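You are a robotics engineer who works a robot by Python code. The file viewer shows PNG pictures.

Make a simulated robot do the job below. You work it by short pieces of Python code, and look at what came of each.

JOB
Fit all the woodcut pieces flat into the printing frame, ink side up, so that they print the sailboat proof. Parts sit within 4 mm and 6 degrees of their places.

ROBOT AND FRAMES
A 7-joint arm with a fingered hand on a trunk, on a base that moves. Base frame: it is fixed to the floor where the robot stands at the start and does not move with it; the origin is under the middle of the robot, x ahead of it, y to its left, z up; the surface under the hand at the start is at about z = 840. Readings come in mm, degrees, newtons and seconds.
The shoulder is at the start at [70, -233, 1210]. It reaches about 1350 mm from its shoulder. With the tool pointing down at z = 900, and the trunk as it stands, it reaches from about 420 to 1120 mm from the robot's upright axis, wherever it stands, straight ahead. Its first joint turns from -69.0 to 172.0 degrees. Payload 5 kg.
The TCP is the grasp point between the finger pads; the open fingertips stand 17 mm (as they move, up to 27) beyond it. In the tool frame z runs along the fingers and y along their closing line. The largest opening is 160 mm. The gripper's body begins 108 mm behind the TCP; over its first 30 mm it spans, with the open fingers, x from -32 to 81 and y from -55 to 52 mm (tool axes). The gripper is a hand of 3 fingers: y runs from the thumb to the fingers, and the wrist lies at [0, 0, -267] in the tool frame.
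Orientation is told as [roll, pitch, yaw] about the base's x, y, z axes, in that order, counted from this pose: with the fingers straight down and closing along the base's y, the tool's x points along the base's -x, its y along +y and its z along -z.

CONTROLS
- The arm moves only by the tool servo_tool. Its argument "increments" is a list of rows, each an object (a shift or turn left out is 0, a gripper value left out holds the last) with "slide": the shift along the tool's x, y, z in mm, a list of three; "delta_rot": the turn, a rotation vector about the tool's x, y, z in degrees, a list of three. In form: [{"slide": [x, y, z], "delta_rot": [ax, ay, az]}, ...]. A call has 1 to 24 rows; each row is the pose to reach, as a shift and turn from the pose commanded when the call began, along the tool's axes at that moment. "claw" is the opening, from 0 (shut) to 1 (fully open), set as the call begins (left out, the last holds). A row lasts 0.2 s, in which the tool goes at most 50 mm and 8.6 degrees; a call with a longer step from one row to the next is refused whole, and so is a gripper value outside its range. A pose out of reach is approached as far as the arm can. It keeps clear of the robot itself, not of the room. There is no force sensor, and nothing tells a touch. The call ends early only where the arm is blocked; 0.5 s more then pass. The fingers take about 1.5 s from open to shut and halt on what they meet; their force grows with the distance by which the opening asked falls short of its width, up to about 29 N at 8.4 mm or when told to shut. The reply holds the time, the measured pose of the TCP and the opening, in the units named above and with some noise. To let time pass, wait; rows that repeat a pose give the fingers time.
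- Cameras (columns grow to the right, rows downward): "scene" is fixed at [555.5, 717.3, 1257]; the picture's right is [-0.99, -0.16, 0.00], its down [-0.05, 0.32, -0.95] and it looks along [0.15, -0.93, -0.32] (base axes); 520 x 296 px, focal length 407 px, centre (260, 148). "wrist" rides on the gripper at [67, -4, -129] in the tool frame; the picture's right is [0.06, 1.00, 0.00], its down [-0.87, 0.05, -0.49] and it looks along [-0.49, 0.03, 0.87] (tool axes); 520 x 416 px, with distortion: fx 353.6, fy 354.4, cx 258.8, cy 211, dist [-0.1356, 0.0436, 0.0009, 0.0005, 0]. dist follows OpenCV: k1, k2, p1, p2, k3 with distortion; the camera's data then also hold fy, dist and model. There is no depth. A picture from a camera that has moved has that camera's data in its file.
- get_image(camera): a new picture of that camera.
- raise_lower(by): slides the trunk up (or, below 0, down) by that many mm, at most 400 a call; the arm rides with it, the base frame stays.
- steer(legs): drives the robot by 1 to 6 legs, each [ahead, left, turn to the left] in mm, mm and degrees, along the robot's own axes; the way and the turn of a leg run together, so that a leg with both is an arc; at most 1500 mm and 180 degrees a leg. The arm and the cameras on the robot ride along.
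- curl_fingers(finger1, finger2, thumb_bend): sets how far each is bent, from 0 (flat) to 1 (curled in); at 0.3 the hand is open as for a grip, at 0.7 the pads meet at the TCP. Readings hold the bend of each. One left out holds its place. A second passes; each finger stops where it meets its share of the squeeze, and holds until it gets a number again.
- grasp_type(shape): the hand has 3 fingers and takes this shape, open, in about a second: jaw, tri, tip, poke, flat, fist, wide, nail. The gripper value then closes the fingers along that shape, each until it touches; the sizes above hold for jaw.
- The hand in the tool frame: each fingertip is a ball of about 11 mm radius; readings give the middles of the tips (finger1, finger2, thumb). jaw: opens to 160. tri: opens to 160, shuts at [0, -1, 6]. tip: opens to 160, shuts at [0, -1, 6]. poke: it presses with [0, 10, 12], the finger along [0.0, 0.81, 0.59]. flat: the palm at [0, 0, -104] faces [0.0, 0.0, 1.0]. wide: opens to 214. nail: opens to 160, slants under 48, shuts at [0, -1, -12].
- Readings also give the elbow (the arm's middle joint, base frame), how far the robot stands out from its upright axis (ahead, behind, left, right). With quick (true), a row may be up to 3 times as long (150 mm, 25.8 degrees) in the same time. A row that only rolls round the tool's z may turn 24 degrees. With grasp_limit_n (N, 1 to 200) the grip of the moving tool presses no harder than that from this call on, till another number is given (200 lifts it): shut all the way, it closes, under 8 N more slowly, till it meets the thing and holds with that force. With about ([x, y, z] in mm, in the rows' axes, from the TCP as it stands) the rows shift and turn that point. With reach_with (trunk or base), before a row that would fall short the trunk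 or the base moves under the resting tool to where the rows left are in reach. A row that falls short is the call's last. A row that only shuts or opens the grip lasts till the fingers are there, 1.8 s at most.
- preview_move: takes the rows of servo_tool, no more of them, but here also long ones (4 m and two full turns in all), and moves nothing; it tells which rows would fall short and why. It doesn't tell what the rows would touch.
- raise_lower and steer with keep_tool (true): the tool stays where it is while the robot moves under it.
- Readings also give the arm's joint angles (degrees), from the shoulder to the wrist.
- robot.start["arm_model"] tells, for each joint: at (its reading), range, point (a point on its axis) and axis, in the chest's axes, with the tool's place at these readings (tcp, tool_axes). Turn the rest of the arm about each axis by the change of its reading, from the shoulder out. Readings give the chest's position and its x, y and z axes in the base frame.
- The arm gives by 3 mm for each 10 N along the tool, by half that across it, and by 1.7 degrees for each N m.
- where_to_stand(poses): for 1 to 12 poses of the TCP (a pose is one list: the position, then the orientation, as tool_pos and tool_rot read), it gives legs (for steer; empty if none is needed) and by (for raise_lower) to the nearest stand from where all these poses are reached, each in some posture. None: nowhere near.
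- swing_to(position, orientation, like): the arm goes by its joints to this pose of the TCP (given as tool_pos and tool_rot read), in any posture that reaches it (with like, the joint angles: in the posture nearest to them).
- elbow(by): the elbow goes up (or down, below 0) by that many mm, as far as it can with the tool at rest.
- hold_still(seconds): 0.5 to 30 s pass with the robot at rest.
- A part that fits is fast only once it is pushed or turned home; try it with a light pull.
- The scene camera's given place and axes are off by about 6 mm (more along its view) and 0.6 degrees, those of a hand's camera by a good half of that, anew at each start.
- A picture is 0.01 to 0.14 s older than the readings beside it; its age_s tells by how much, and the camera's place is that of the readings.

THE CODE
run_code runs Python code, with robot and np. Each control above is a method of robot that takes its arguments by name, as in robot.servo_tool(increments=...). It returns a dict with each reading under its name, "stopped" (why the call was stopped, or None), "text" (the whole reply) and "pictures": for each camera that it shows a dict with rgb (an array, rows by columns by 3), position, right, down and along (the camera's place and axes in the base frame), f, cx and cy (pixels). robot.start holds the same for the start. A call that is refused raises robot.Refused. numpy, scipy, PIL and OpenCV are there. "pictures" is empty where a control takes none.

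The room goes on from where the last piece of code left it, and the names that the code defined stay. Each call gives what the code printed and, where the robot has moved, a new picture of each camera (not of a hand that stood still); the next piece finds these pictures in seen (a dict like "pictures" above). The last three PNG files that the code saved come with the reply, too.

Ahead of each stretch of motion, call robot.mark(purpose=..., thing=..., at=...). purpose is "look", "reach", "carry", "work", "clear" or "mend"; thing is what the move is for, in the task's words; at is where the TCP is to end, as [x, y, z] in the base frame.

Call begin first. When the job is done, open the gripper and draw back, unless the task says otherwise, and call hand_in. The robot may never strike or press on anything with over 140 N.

Request:
begin()

```text
The code runs in /workdir/runs/start0.
t: 0.0
tool_pos: [651.1, -240.5, 1124.2]
tool_rot: [-0.1, 0.2, 0.0]
grip_width: 159.9
shape: jaw
bend: [0.3, 0.3, 0.3]
fingertips: [[15.3, 89.9, 6.7], [-15.5, 89.3, 6.6], [-0.2, -91.7, 4.6]]
joint angles: [133.3, 43.0, -113.2, 116.6, -83.7, 30.6, 68.8]
elbow: [395.2, -590.8, 1497.9]
trunk travel left (down, up): [-600.0, 340.0]
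robot x, y, heading: [0.5, 1.2, -0.1]
stands out: [713.0, 280.0, 280.0, 690.0]
chest position: [5.0, -5.0, 1209.5]
chest axes: [[1.0, 0.0, -0.0038], [0.0, 1.0, 0.0041], [0.0038, -0.0041, 1.0]]
at 0 s; pictures: scene, wrist
```

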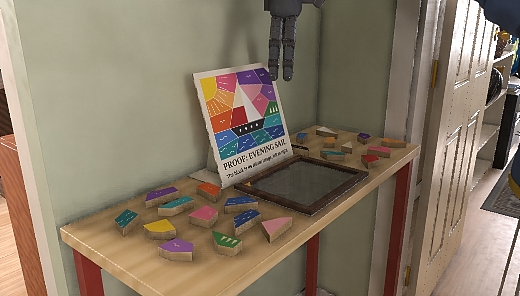

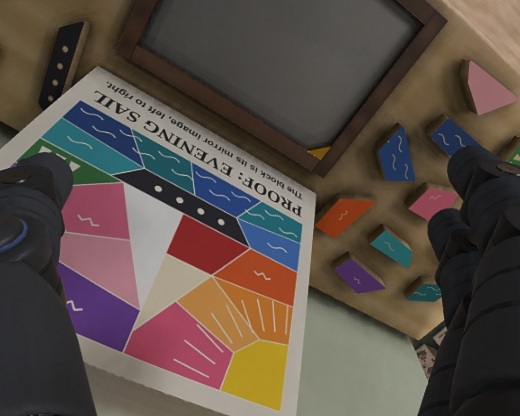

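```python
import os, json
from PIL import Image
print(os.getcwd(), os.listdir('.'))
s=robot.start
for k,v in s.items():
    if k not in('pictures','text'): print(k,v)
for c,p in s['pictures'].items():
    print(c,{k:v for k,v in p.items() if k!='rgb'})
    im=Image.fromarray(p['rgb']); im.save(f'start_{c}_raw.png')
im=Image.fromarray(s['pictures']['scene']['rgb']).crop((50,50,430,296)).resize((1520,984),Image.LANCZOS); im.save('a.png')
im=Image.fromarray(s['pictures']['wrist']['rgb']).resize((1560,1248),Image.LANCZOS); im.save('b.png')
```

```text
/workdir/runs/start0 ['now.json', '.link', '.new', '.mark', '.shown', 'printed.txt', 'pics']
stopped None
t 0.0
tool_pos [651.1, -240.5, 1124.2]
tool_rot [-0.1, 0.2, 0.0]
grip_width 159.9
shape jaw
bend [0.3, 0.3, 0.3]
fingertips [[15.3, 89.9, 6.7], [-15.5, 89.3, 6.6], [-0.2, -91.7, 4.6]]
joint angles [133.3, 43.0, -113.2, 116.6, -83.7, 30.6, 68.8]
elbow [395.2, -590.8, 1497.9]
trunk travel left (down, up) [-600.0, 340.0]
robot x, y, heading [0.5, 1.2, -0.1]
stands out [713.0, 280.0, 280.0, 690.0]
chest position [5.0, -5.0, 1209.5]
chest axes [[1.0, 0.0, -0.0038], [0.0, 1.0, 0.0041], [0.0038, -0.0041, 1.0]]
arm_model {'at': [133.28, 43.01, -113.18, 116.59, -83.71, 30.6, 68.85], 'range': [[-66.0, 170.0], [-23.0, 147.0], [-147.0, 147.0], [2.0, 144.0], [-84.0, 84.0], [-115.0, 115.0], [-172.0, 172.0]], 'point': [[65.4, -140.3, 1.4], [65.4, -228.2, 1.7], [154.7, -342.8, 87.0], [390.6, -584.8, 291.4], [595.3, -212.0, 269.1], [640.6, -230.0, 188.5], [641.0, -230.4, 133.5]], 'axis': [[0.0, -1.0, 0.0041], [0.6883, -0.003, -0.7254], [0.5304, -0.68, 0.5061], [-0.438, 0.2913, 0.8505], [0.7992, -0.307, 0.5167], [0.3612, 0.9325, -0.0046], [0.0067, -0.0075, -0.9999]], 'slides': [False, False, False, False, False, False, False], 'tcp': [642.4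, -232.0, -78.3], 'tool_axes': [[-1.0, 0.0003, -0.0067], [0.0003, 1.0, -0.0075], [0.0067, -0.0075, -0.9999]]}
scene {'position': array([ 555.5,  717.3, 1257. ]), 'right': array([-0.9868, -0.1622,  0.    ]), 'down': array([-0.0526,  0.3203, -0.9459]), 'along': array([ 0.1534, -0.9333, -0.3246]), 'f': 406.6, 'cx': 260.0, 'cy': 148.0, 'age_s': 0.107}
wrist {'position': array([ 585.9, -245.6, 1252.7]), 'right': array([-0.0618,  0.9981,  0.0015]), 'down': array([0.8698, 0.0531, 0.4905]), 'along': array([ 0.4895,  0.0316, -0.8715]), 'f': 353.6, 'cx': 258.8, 'cy': 211.0, 'fy': 354.4, 'dist': array([-0.1356,  0.0436,  0.0009,  0.0005,  0.    ]), 'model': 'radial', 'age_s': 0.051}
at 0 s; pictures: start_wrist_raw.png, a.png, b.png
```

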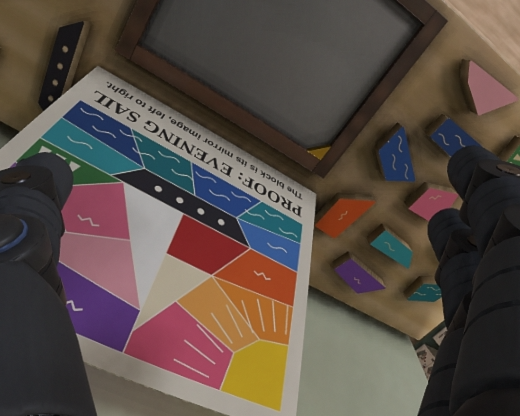

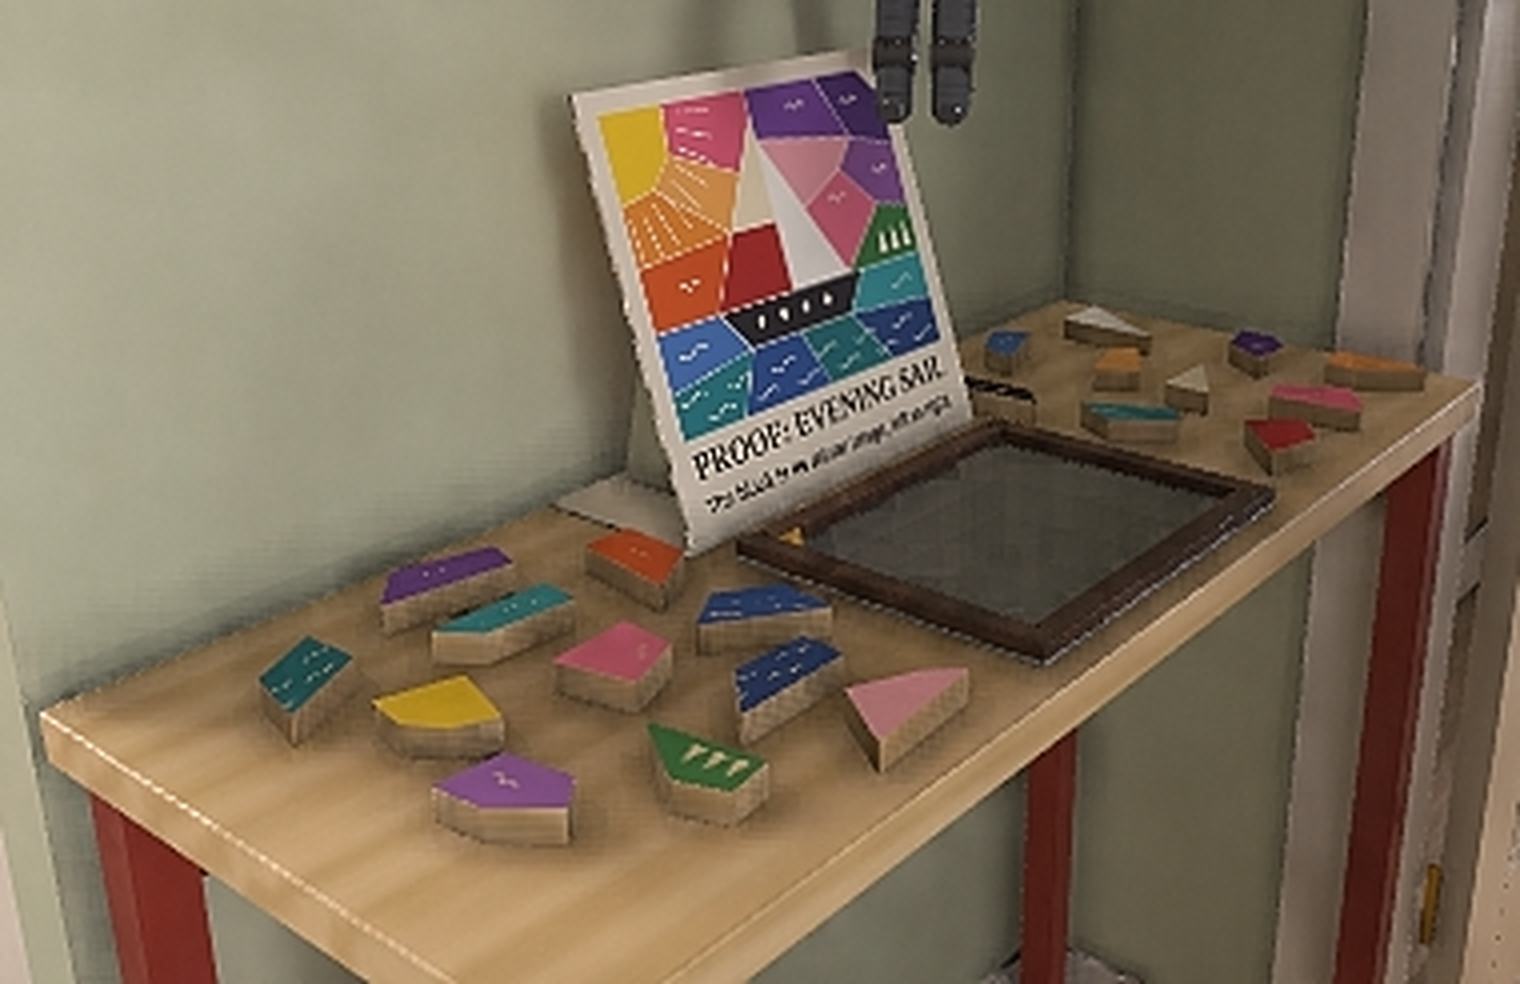

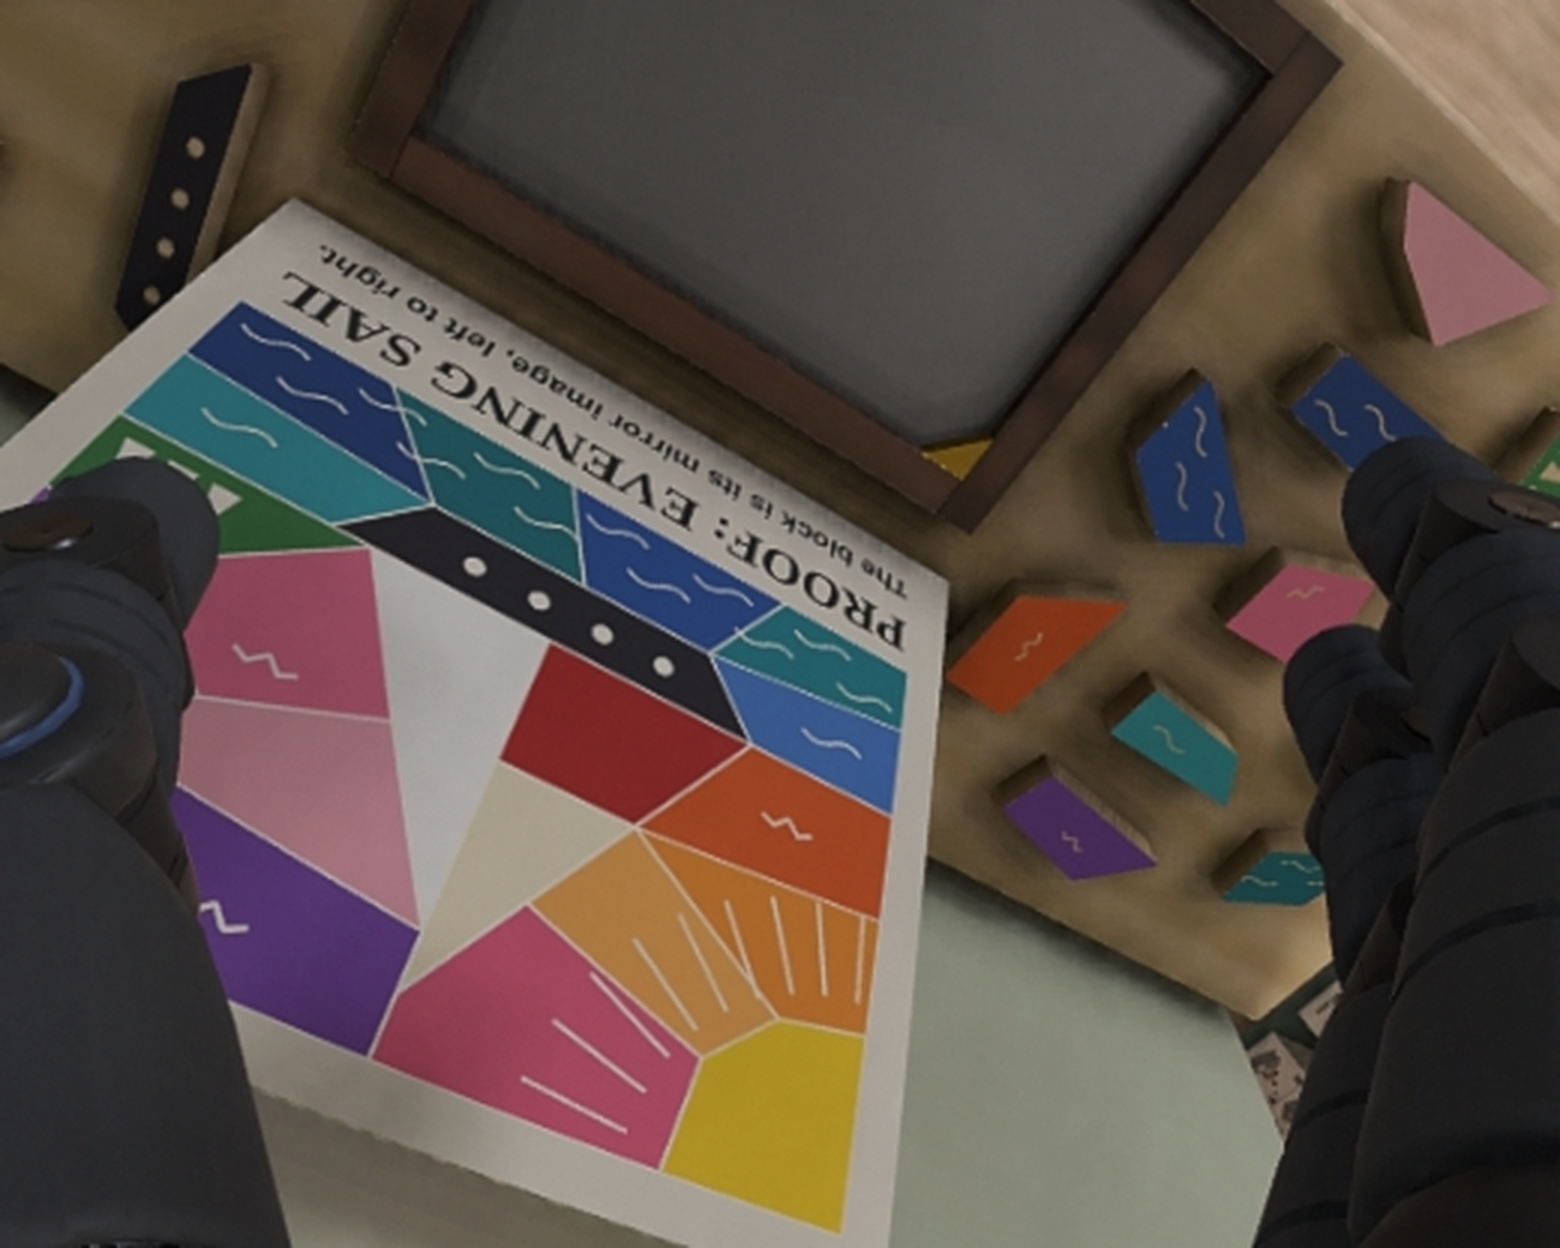

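```python
lib = r'''
import numpy as np, cv2, pickle
from PIL import Image, ImageDraw
from scipy.spatial.transform import Rotation as Rot
R0=np.diag([-1.,1.,-1.])
def rpy2R(r): return Rot.from_euler('xyz',r,degrees=True).as_matrix()@R0
def R2rpy(R): return Rot.from_matrix(R@R0.T).as_euler('xyz',degrees=True)
def camR(p):
    M=np.array([p['right'],p['down'],p['along']],float).T
    u,s,vt=np.linalg.svd(M); return u@vt
def Kd(p):
    K=np.array([[p['f'],0,p['cx']],[0,p.get('fy',p['f']),p['cy']],[0,0,1.]])
    return K,np.array(p.get('dist',np.zeros(5)),float)
def proj(p,X):
    X=np.asarray(X,float); sh=X.shape[:-1]
    Xc=(X.reshape(-1,3)-p['position'])@camR(p)
    K,d=Kd(p); z=Xc[:,2]
    x=Xc[:,0]/z;y=Xc[:,1]/z;r2=x*x+y*y
    g=1+d[0]*r2+d[1]*r2*r2+d[4]*r2**3
    xd=x*g+2*d[2]*x*y+d[3]*(r2+2*x*x); yd=y*g+d[2]*(r2+2*y*y)+2*d[3]*x*y
    uv=np.stack([K[0,0]*xd+K[0,2],K[1,1]*yd+K[1,2]],-1)
    uv[(z<=1)|(r2>2.5)]=-1e4
    return uv.reshape(sh+(2,))
def rays(p,uv):
    uv=np.asarray(uv,float).reshape(-1,1,2);K,d=Kd(p)
    n=cv2.undistortPointsIter(uv,K,d,None,None,(cv2.TERM_CRITERIA_COUNT,30,1e-9)).reshape(-1,2)
    return np.c_[n,np.ones(len(n))]@camR(p).T
def hit(p,uv,z):
    r=rays(p,uv); t=(z-p['position'][2])/r[:,2]
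    return p['position']+r*t[:,None]
def warp(p,O,ex,ey,w,h,s):
    # picture of plane: pixel (i,j) -> O+ex*i/s+ey*j/s
    i,j=np.meshgrid(np.arange(int(w*s)),np.arange(int(h*s)))
    X=np.asarray(O,float)+i[...,None]/s*np.asarray(ex,float)+j[...,None]/s*np.asarray(ey,float)
    uv=proj(p,X).astype(np.float32)
    return cv2.remap(p['rgb'].astype(np.float32),uv[...,0],uv[...,1],cv2.INTER_CUBIC)
def sv(a,n): Image.fromarray(np.clip(a,0,255).astype(np.uint8)).save(n)
def up(a,k): return cv2.resize(np.asarray(a,np.float32),None,fx=k,fy=k,interpolation=cv2.INTER_CUBIC)
'''
open('lib.py','w').write(lib); exec(lib)
r=robot.get_image(camera='wrist'); print(r.keys()); print(r['text'])
def snap(cam,n=6):
    ps=[];rs=[]
    for i in range(n):
        r=robot.get_image(camera=cam); ps.append(r['pictures'][cam]); rs.append(r)
    p=dict(ps[-1]); p['rgb']=np.mean([q['rgb'] for q in ps],0).astype(np.float32)
    for k in('position','right','down','along'): p[k]=np.mean([q[k] for q in ps],0)
    p['all']=[{k:q[k] for k in('position','right','down','along')} for q in ps]
    p['rd']=[{k:v for k,v in r.items() if k not in('pictures','text')} for r in rs]
    p['sd']=np.std([q['rgb'] for q in ps],0).mean()
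    return p
W0=snap('wrist',8); S0=snap('scene',8)
print(W0['sd'],S0['sd'])
for a in W0['all']: print(a)
print(W0['rd'][0],W0['rd'][-1])
a=warp(S0,[1200,500,862],[0,-1,0],[-1,0,0],1400,1100,1); sv(a,'a.png')
b=warp(W0,[1200,500,862],[0,-1,0],[-1,0,0],1400,1100,1); sv(b,'b.png')
```

```text
dict_keys(['stopped', 'text', 'taken', 'pictures'])
taken
5.113274129826796 0.7353540440903584
{'position': array([ 585.9, -245.6, 1252.7]), 'right': array([-0.0618,  0.9981,  0.0015]), 'down': array([0.8698, 0.0531, 0.4905]), 'along': array([ 0.4895,  0.0316, -0.8715])}
{'position': array([ 585.9, -245.6, 1252.7]), 'right': array([-0.0618,  0.9981,  0.0015]), 'down': array([0.8698, 0.0531, 0.4905]), 'along': array([ 0.4895,  0.0316, -0.8715])}
{'position': array([ 585.9, -245.6, 1252.7]), 'right': array([-0.0618,  0.9981,  0.0015]), 'down': array([0.8698, 0.0531, 0.4905]), 'along': array([ 0.4895,  0.0316, -0.8715])}
{'position': array([ 585.9, -245.6, 1252.7]), 'right': array([-0.0618,  0.9981,  0.0015]), 'down': array([0.8698, 0.0531, 0.4905]), 'along': array([ 0.4895,  0.0316, -0.8715])}
{'position': array([ 585.9, -245.6, 1252.7]), 'right': array([-0.0618,  0.9981,  0.0015]), 'down': array([0.8698, 0.0531, 0.4905]), 'along': array([ 0.4895,  0.0316, -0.8715])}
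{'position': array([ 585.9, -245.6, 1252.7]), 'right': array([-0.0618,  0.9981,  0.0015]), 'down': array([0.8698, 0.0531, 0.4905]), 'along': array([ 0.4895,  0.0316, -0.8715])}
{'position': array([ 585.9, -245.6, 1252.7]), 'right': array([-0.0618,  0.9981,  0.0015]), 'down': array([0.8698, 0.0531, 0.4905]), 'along': array([ 0.4895,  0.0316, -0.8715])}
{'position': array([ 585.9, -245.6, 1252.7]), 'right': array([-0.0618,  0.9981,  0.0015]), 'down': array([0.8698, 0.0531, 0.4905]), 'along': array([ 0.4895,  0.0316, -0.8715])}
{'stopped': None, 'taken': ''} {'stopped': None, 'taken': ''}
at 0 s; pictures: a.png, b.png
```

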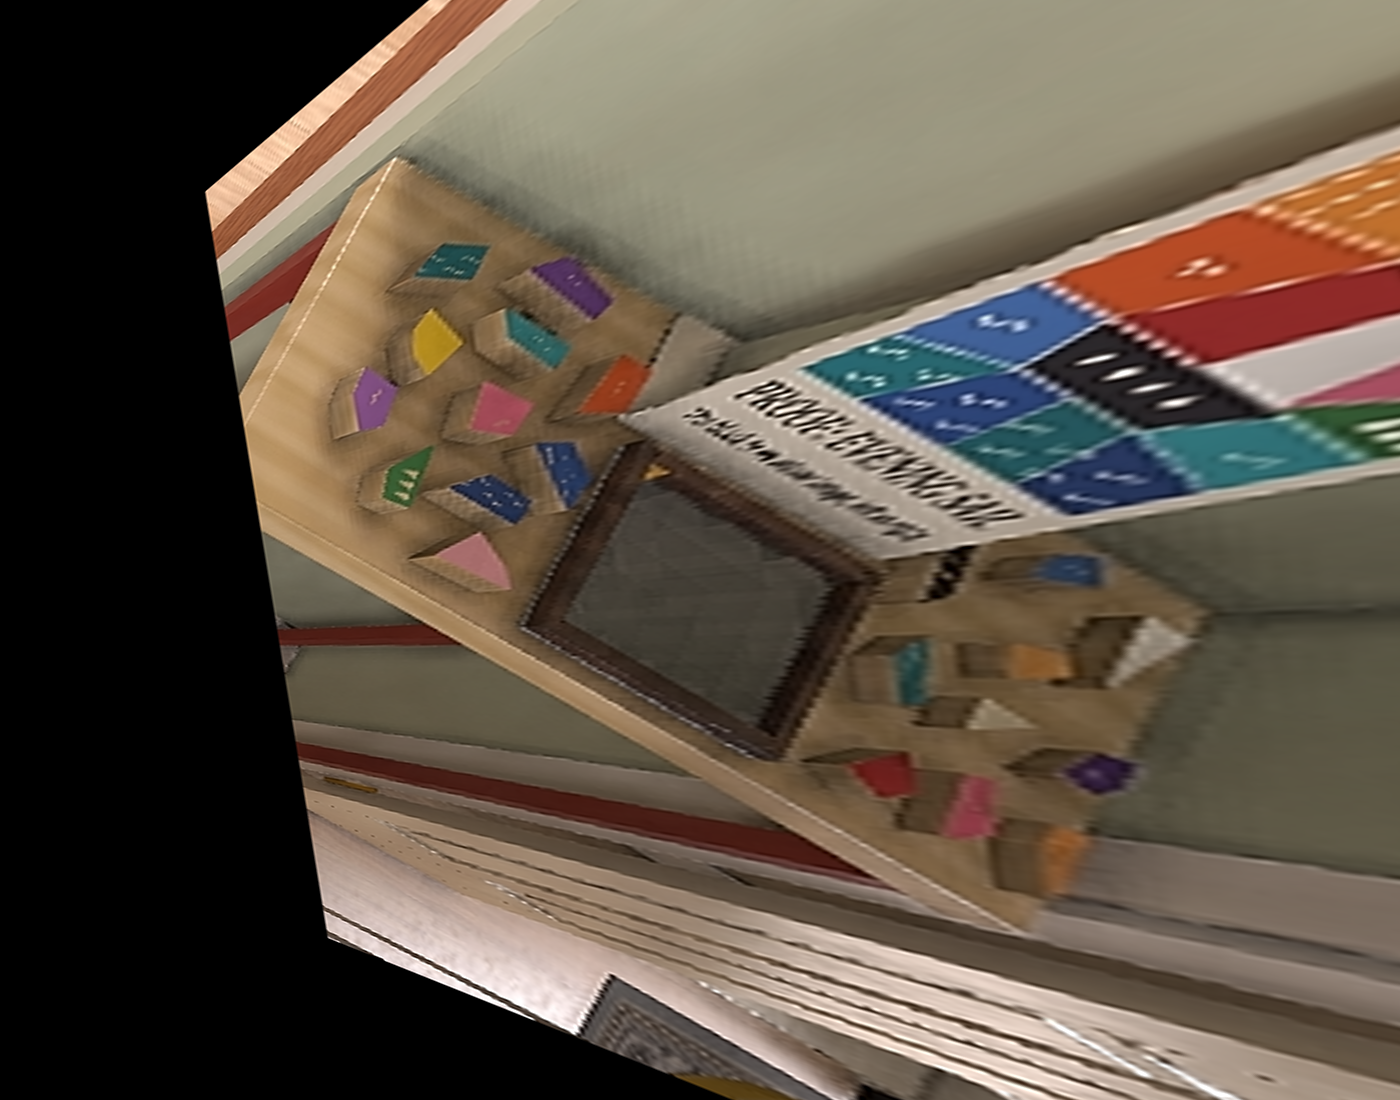

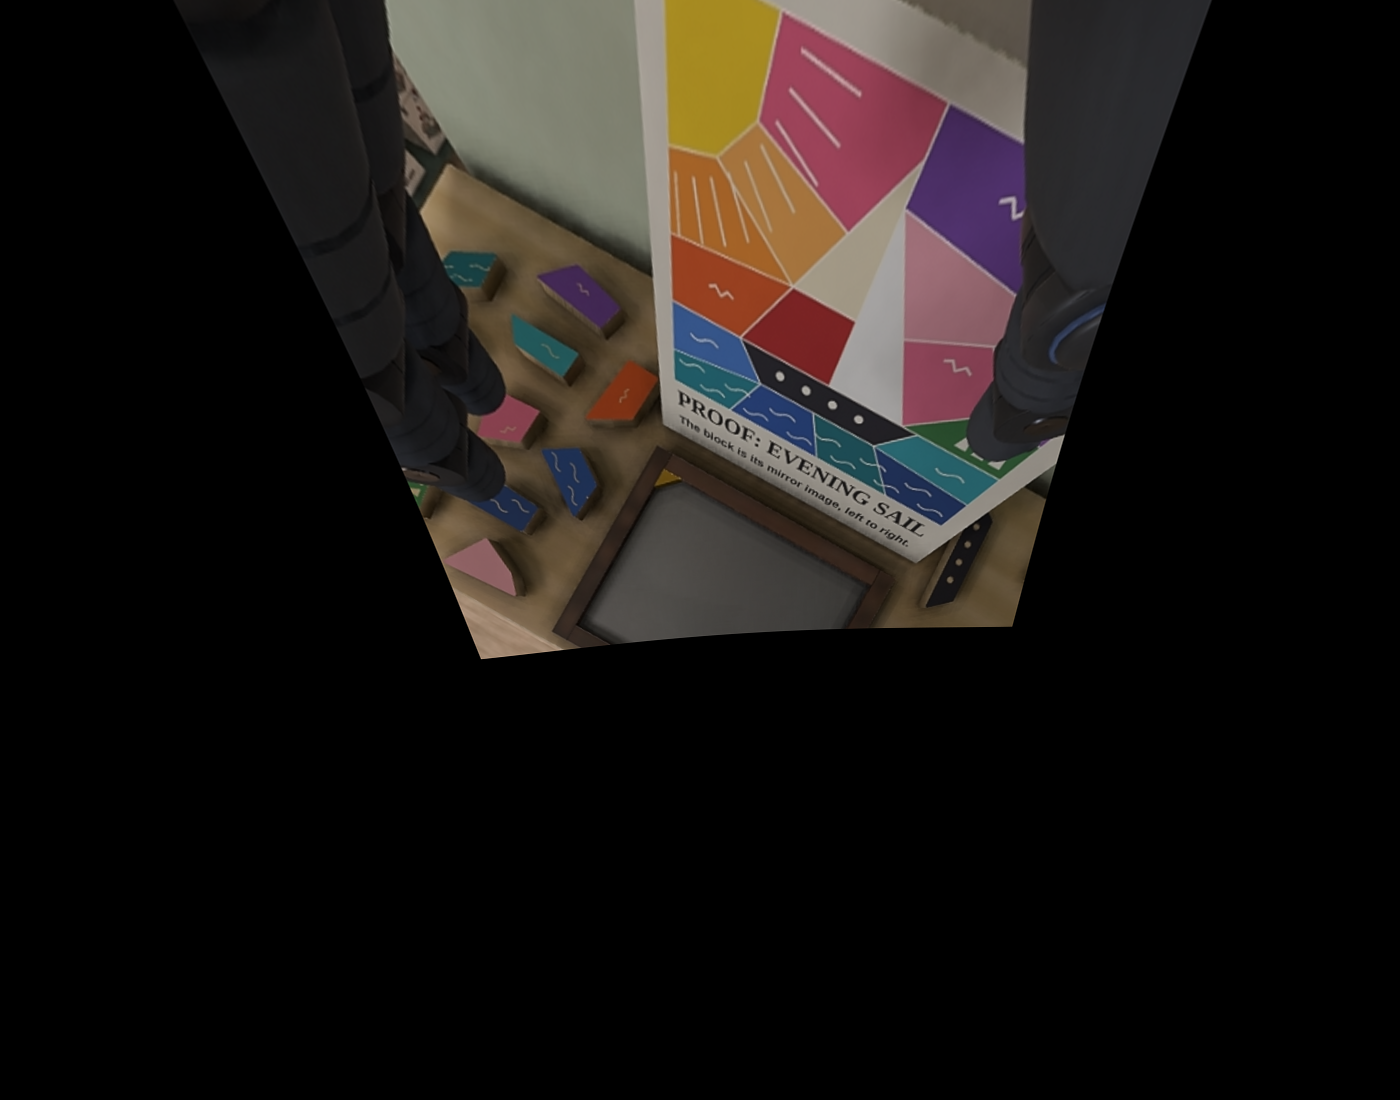

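```python
def grid(img,x0,y0,x1,y1,k,step=10,gain=1.):
    a=np.clip(up(img[y0:y1,x0:x1],k)*gain,0,255).astype(np.uint8)
    im=Image.fromarray(a);d=ImageDraw.Draw(im)
    for x in range((x0+step-1)//step*step,x1,step):
        X=(x-x0+.5)*k-.5; d.line([X,0,X,8],fill=(255,255,0)); d.text((X+2,8),str(x),fill=(255,255,0))
    for y in range((y0+step-1)//step*step,y1,step):
        Y=(y-y0+.5)*k-.5; d.line([0,Y,8,Y],fill=(255,255,0)); d.text((10,Y-4),str(y),fill=(255,255,0))
    return im
grid(S0['rgb'],260,0,520,296,5,20).save('a.png')
grid(S0['rgb'],180,55,305,195,10,10).save('b.png')
grid(W0['rgb'],0,0,520,416,3,20,1.3).save('c.png')
```

```text
at 0 s; pictures: a.png, b.png, c.png
```

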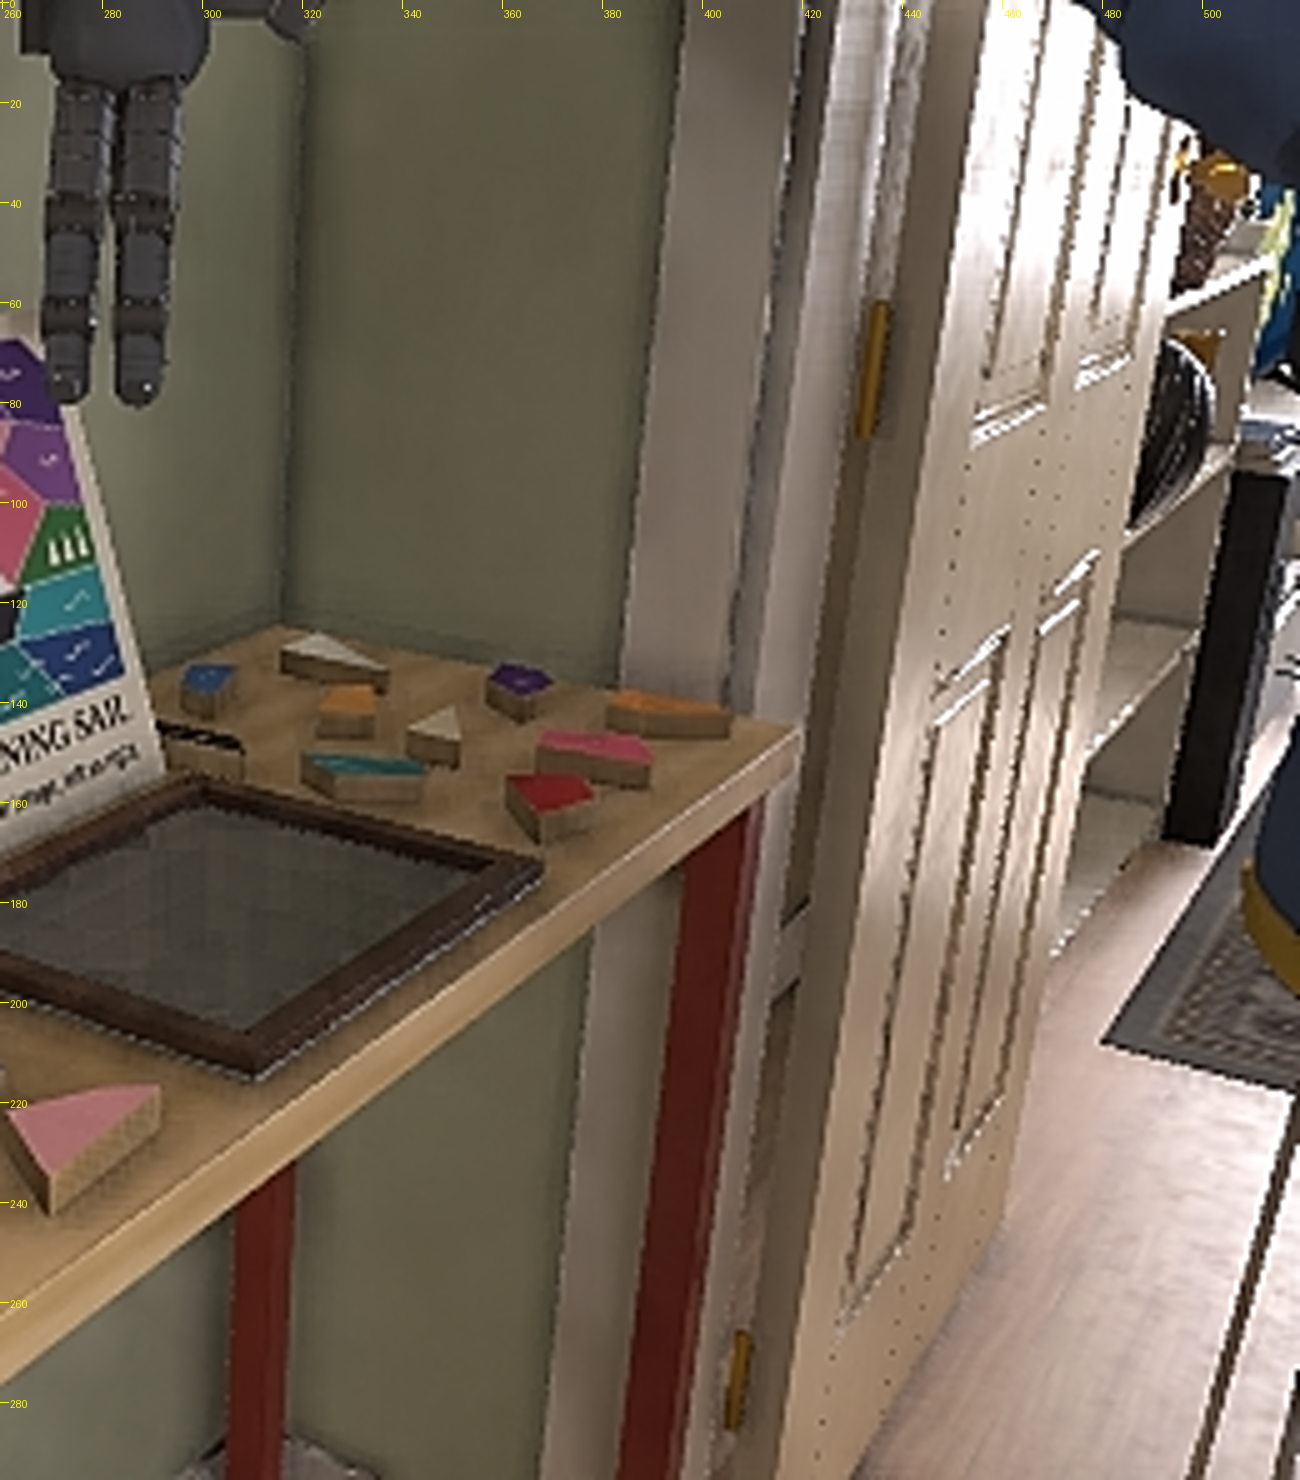

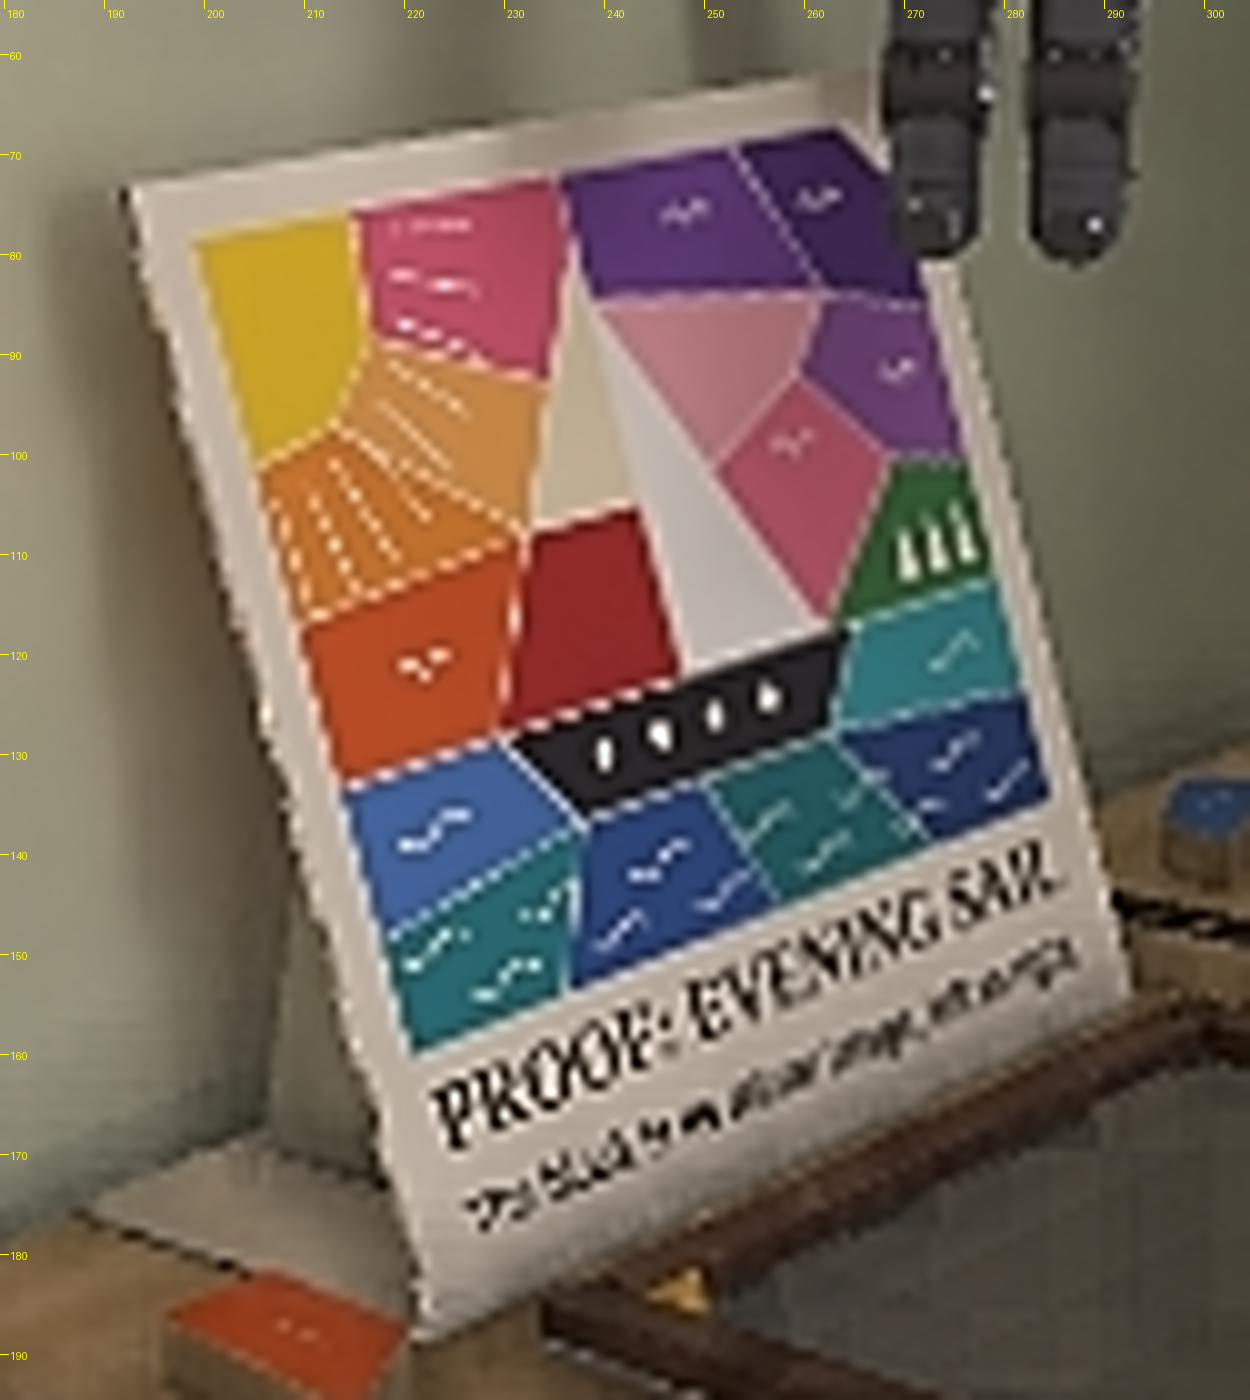

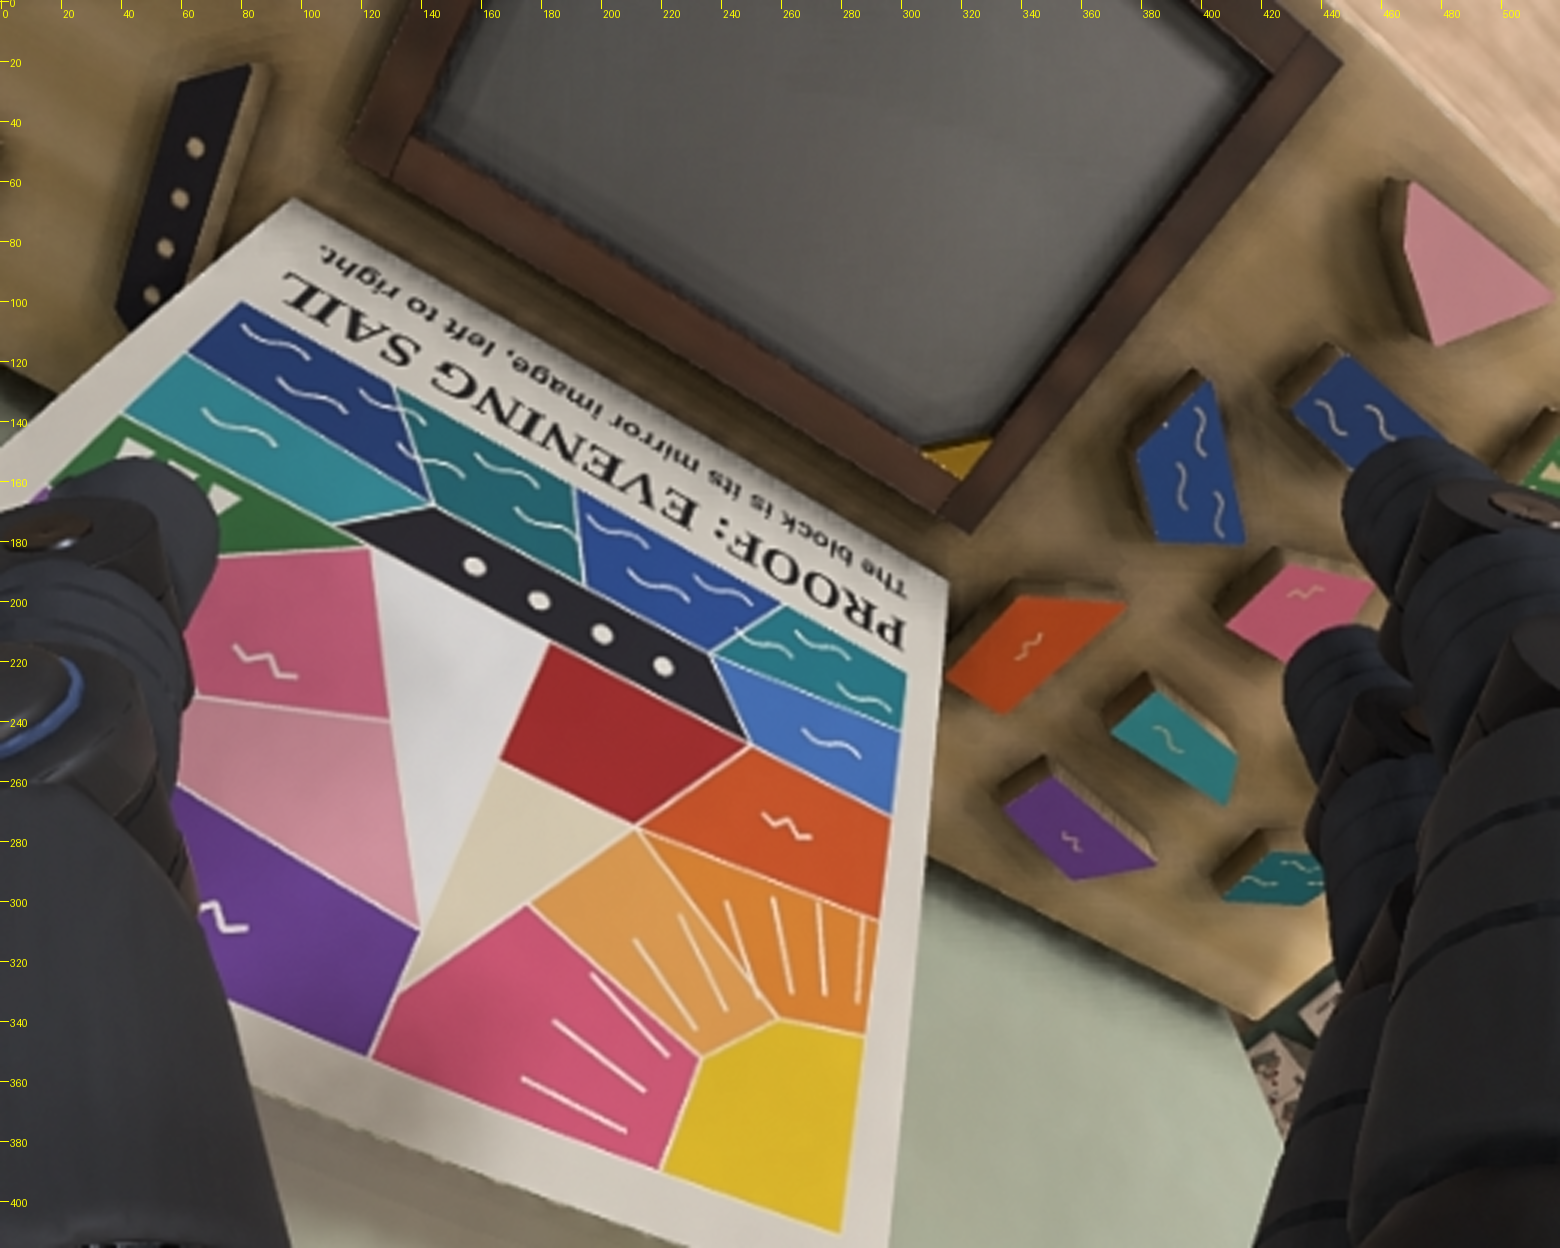

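```python
def tri(obs):
    A=np.zeros((3,3));b=np.zeros(3);rs=[]
    for p,uv in obs:
        r=rays(p,uv)[0];r/=np.linalg.norm(r);M=np.eye(3)-np.outer(r,r);A+=M;b+=M@p['position'];rs.append(M)
    X=np.linalg.solve(A,b)
    return X,[float(np.linalg.norm(M@(X-p['position']))) for M,(p,uv) in zip(rs,obs)]
w=lambda x,y:np.array([(x+.5)/3-.5,(y+.5)/3-.5])
sb=lambda x,y:np.array([(x+.5)/10-.5+180,(y+.5)/10-.5+55])
sa=lambda x,y:np.array([(x+.5)/5-.5+260,(y+.5)/5-.5])
s4=lambda x,y:np.array([(x+.5)/4-.5+50,(y+.5)/4-.5+50])
C={'TL':(w(841,1233),sb(195,241)),'BL':(w(907,673),sb(412,1056)),'BR':(w(240,301),sb(1049,799)),'top':(w(371,1058),sb(556,176)),
'v1':(w(636,828),sb(527,535)),'v2':(w(749,744),sb(501,733)),'v3':(w(711,654),sb(584,825)),'v4':(w(435,506),sb(833,733)),'v5':(w(500,760),sb(640,506)),
'cBL':(w(949,581),sb(420,1342)),'cBR':(w(293,198),sb(1131,996)),'s1':(w(780,1019),sb(333,428)),'s2':(w(702,1058),sb(370,340)),
'pinkA':(w(1412,181),s4(968,668)),'pinkB':(w(1436,346),s4(846,690)),'pinkC':(w(1556,297),s4(880,738)),
'orA':(w(1128,603),s4(664,585)),'orB':(w(947,678),s4(640,528)),'orC':(w(1003,714),s4(586,547)),
'tealA':(w(1229,805),s4(432,626)),'purA':(w(1157,862),s4(380,598)),'frFL':(w(1342,62),sa(256,1062)),'frBL':(w(970,533),sb(545,1295)),'tabBL':(w(1258,1020),s4(43,714))}
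T3={}
for k,(a,b) in C.items():
    X,e=tri([(W0,a),(S0,b)]);T3[k]=X;print(k,X.round(1),np.round(e,1))
for n,uv in dict(tabBR=sa(283,624),tabFR=sa(800,727),doorfr=sa(620,682),tabBL=s4(43,714)).items(): print(n,hit(S0,uv,840).round())
print('floor',hit(S0,sa(1003,1222),0).round(),hit(S0,sa(860,1478),0).round(),hit(S0,sa(255,1425),0).round(),hit(S0,sa(255,1425),80).round())
```

```text
TL [ 853.8 -212.1 1098. ] [1.8 1.8]
BL [ 797.8 -182.   906.2] [2.8 2.8]
BR [ 667.2 -418.4  907.6] [2.4 2.4]
top [ 791.5 -326.1 1098.2] [2. 2.]
v1 [ 788.7 -273.9 1014.9] [2.1 2.1]
v2 [ 788.5 -242.   971.2] [2.6 2.6]
v3 [ 771.  -256.3  943.8] [2.2 2.2]
v4 [ 720.6 -345.4  945.8] [1.8 1.8]
v5 [ 767.  -312.  1014.8] [2. 2.]
cBL [ 790.4 -157.4  841.3] [3.9 3.9]
cBR [ 642.  -422.3  846.6] [2.4 2.4]
s1 [ 826.4 -229.7 1050.3] [2.1 2.1]
s2 [ 822.3 -250.9 1068.1] [2. 2.]
pinkA [607.8 -13.3 860.2] [3.3 3.3]
pinkB [665.7  17.2 859. ] [2.7 2.7]
pinkC [642.3  60.  859.7] [3.1 3.1]
orA [785.7 -82.8 858.6] [2.4 2.4]
orB [ 823.1 -156.3  860.4] [0.4 0.4]
orC [ 845.5 -127.1  857.6] [2.3 2.3]
tealA [890.5  -7.9 861.2] [3.4 3.4]
purA [930.2 -33.8 860.5] [4.9 4.9]
frFL [571.3 -48.7 855.6] [2.7 2.7]
frBL [ 759.3 -155.3  857.4] [3. 3.]
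tabBL [1066.2   72.3  838.7] [1.9 1.9]
tabBR [[ 587. -789.  840.]]
tabFR [[ 249. -595.  840.]]
doorfr [[ 352. -677.  840.]]
tabBL [[1068.   72.  840.]]
floor [[ -236. -1434.     0.]] [[  24. -952.    0.]] [[ 581. -938.    0.]] [[ 579. -833.   80.]]
at 0 s; pictures: none, as the robot has not moved
```

```python
from scipy.optimize import least_squares
# plane pose of the print from the wrist picture alone (scale fixed by the triangulation)
def planepts(q,ab):
    O=q[:3];yaw,lean=np.radians(q[3:5])
    ex=np.array([np.sin(yaw),-np.cos(yaw),0]);ev=np.array([np.cos(yaw),np.sin(yaw),0]);ey=ev*np.sin(lean)+np.array([0,0,np.cos(lean)])
    ab=np.asarray(ab,float)
    return O+ab[...,:1]*ex+ab[...,1:]*ey,ex,ey
def res(q):
    Wd,H=q[5:7]
    X,_,_=planepts(q,[[0,H],[0,0],[Wd,0]])
    r=[(proj(W0,X)-np.array([C[k][0] for k in('TL','BL','BR')])).ravel()]
    r.append(0.1*(proj(S0,X)-np.array([C[k][1] for k in('TL','BL','BR')])).ravel())
    return np.concatenate(r)
q=least_squares(res,[798,-182,906,-29,18,270,203]).x;print(q,res(q).round(2))
PQ=q
X,ex,ey=planepts(q,[[-15,q[6]+15]])
PW=warp(W0,X[0],ex,-ey,q[5]+30,q[6]+30,5); sv(PW*1.3,'a.png')
Hs=None
PS=warp(S0,X[0],ex,-ey,q[5]+30,q[6]+30,5); sv(PS,'b.png')
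print(robot.preview_move(increments=[{'slide':[0,100,100]}])['text'])
```

```text
[ 795.76349741 -181.99349761  904.27403214  -28.7161903    18.10336437
  271.20725729  203.17193361] [-0.    0.    0.01  0.01 -0.    0.01  0.16  0.09  0.18  0.14  0.14  0.11]
every row is in reach
fingertips at the last pose, as now bent (base frame): [[635.0, -50.0, 1018.0], [665.0, -50.0, 1018.0], [650.0, -232.0, 1020.0]]
at 0 s; pictures: scene, wrist, a.png, b.png
```

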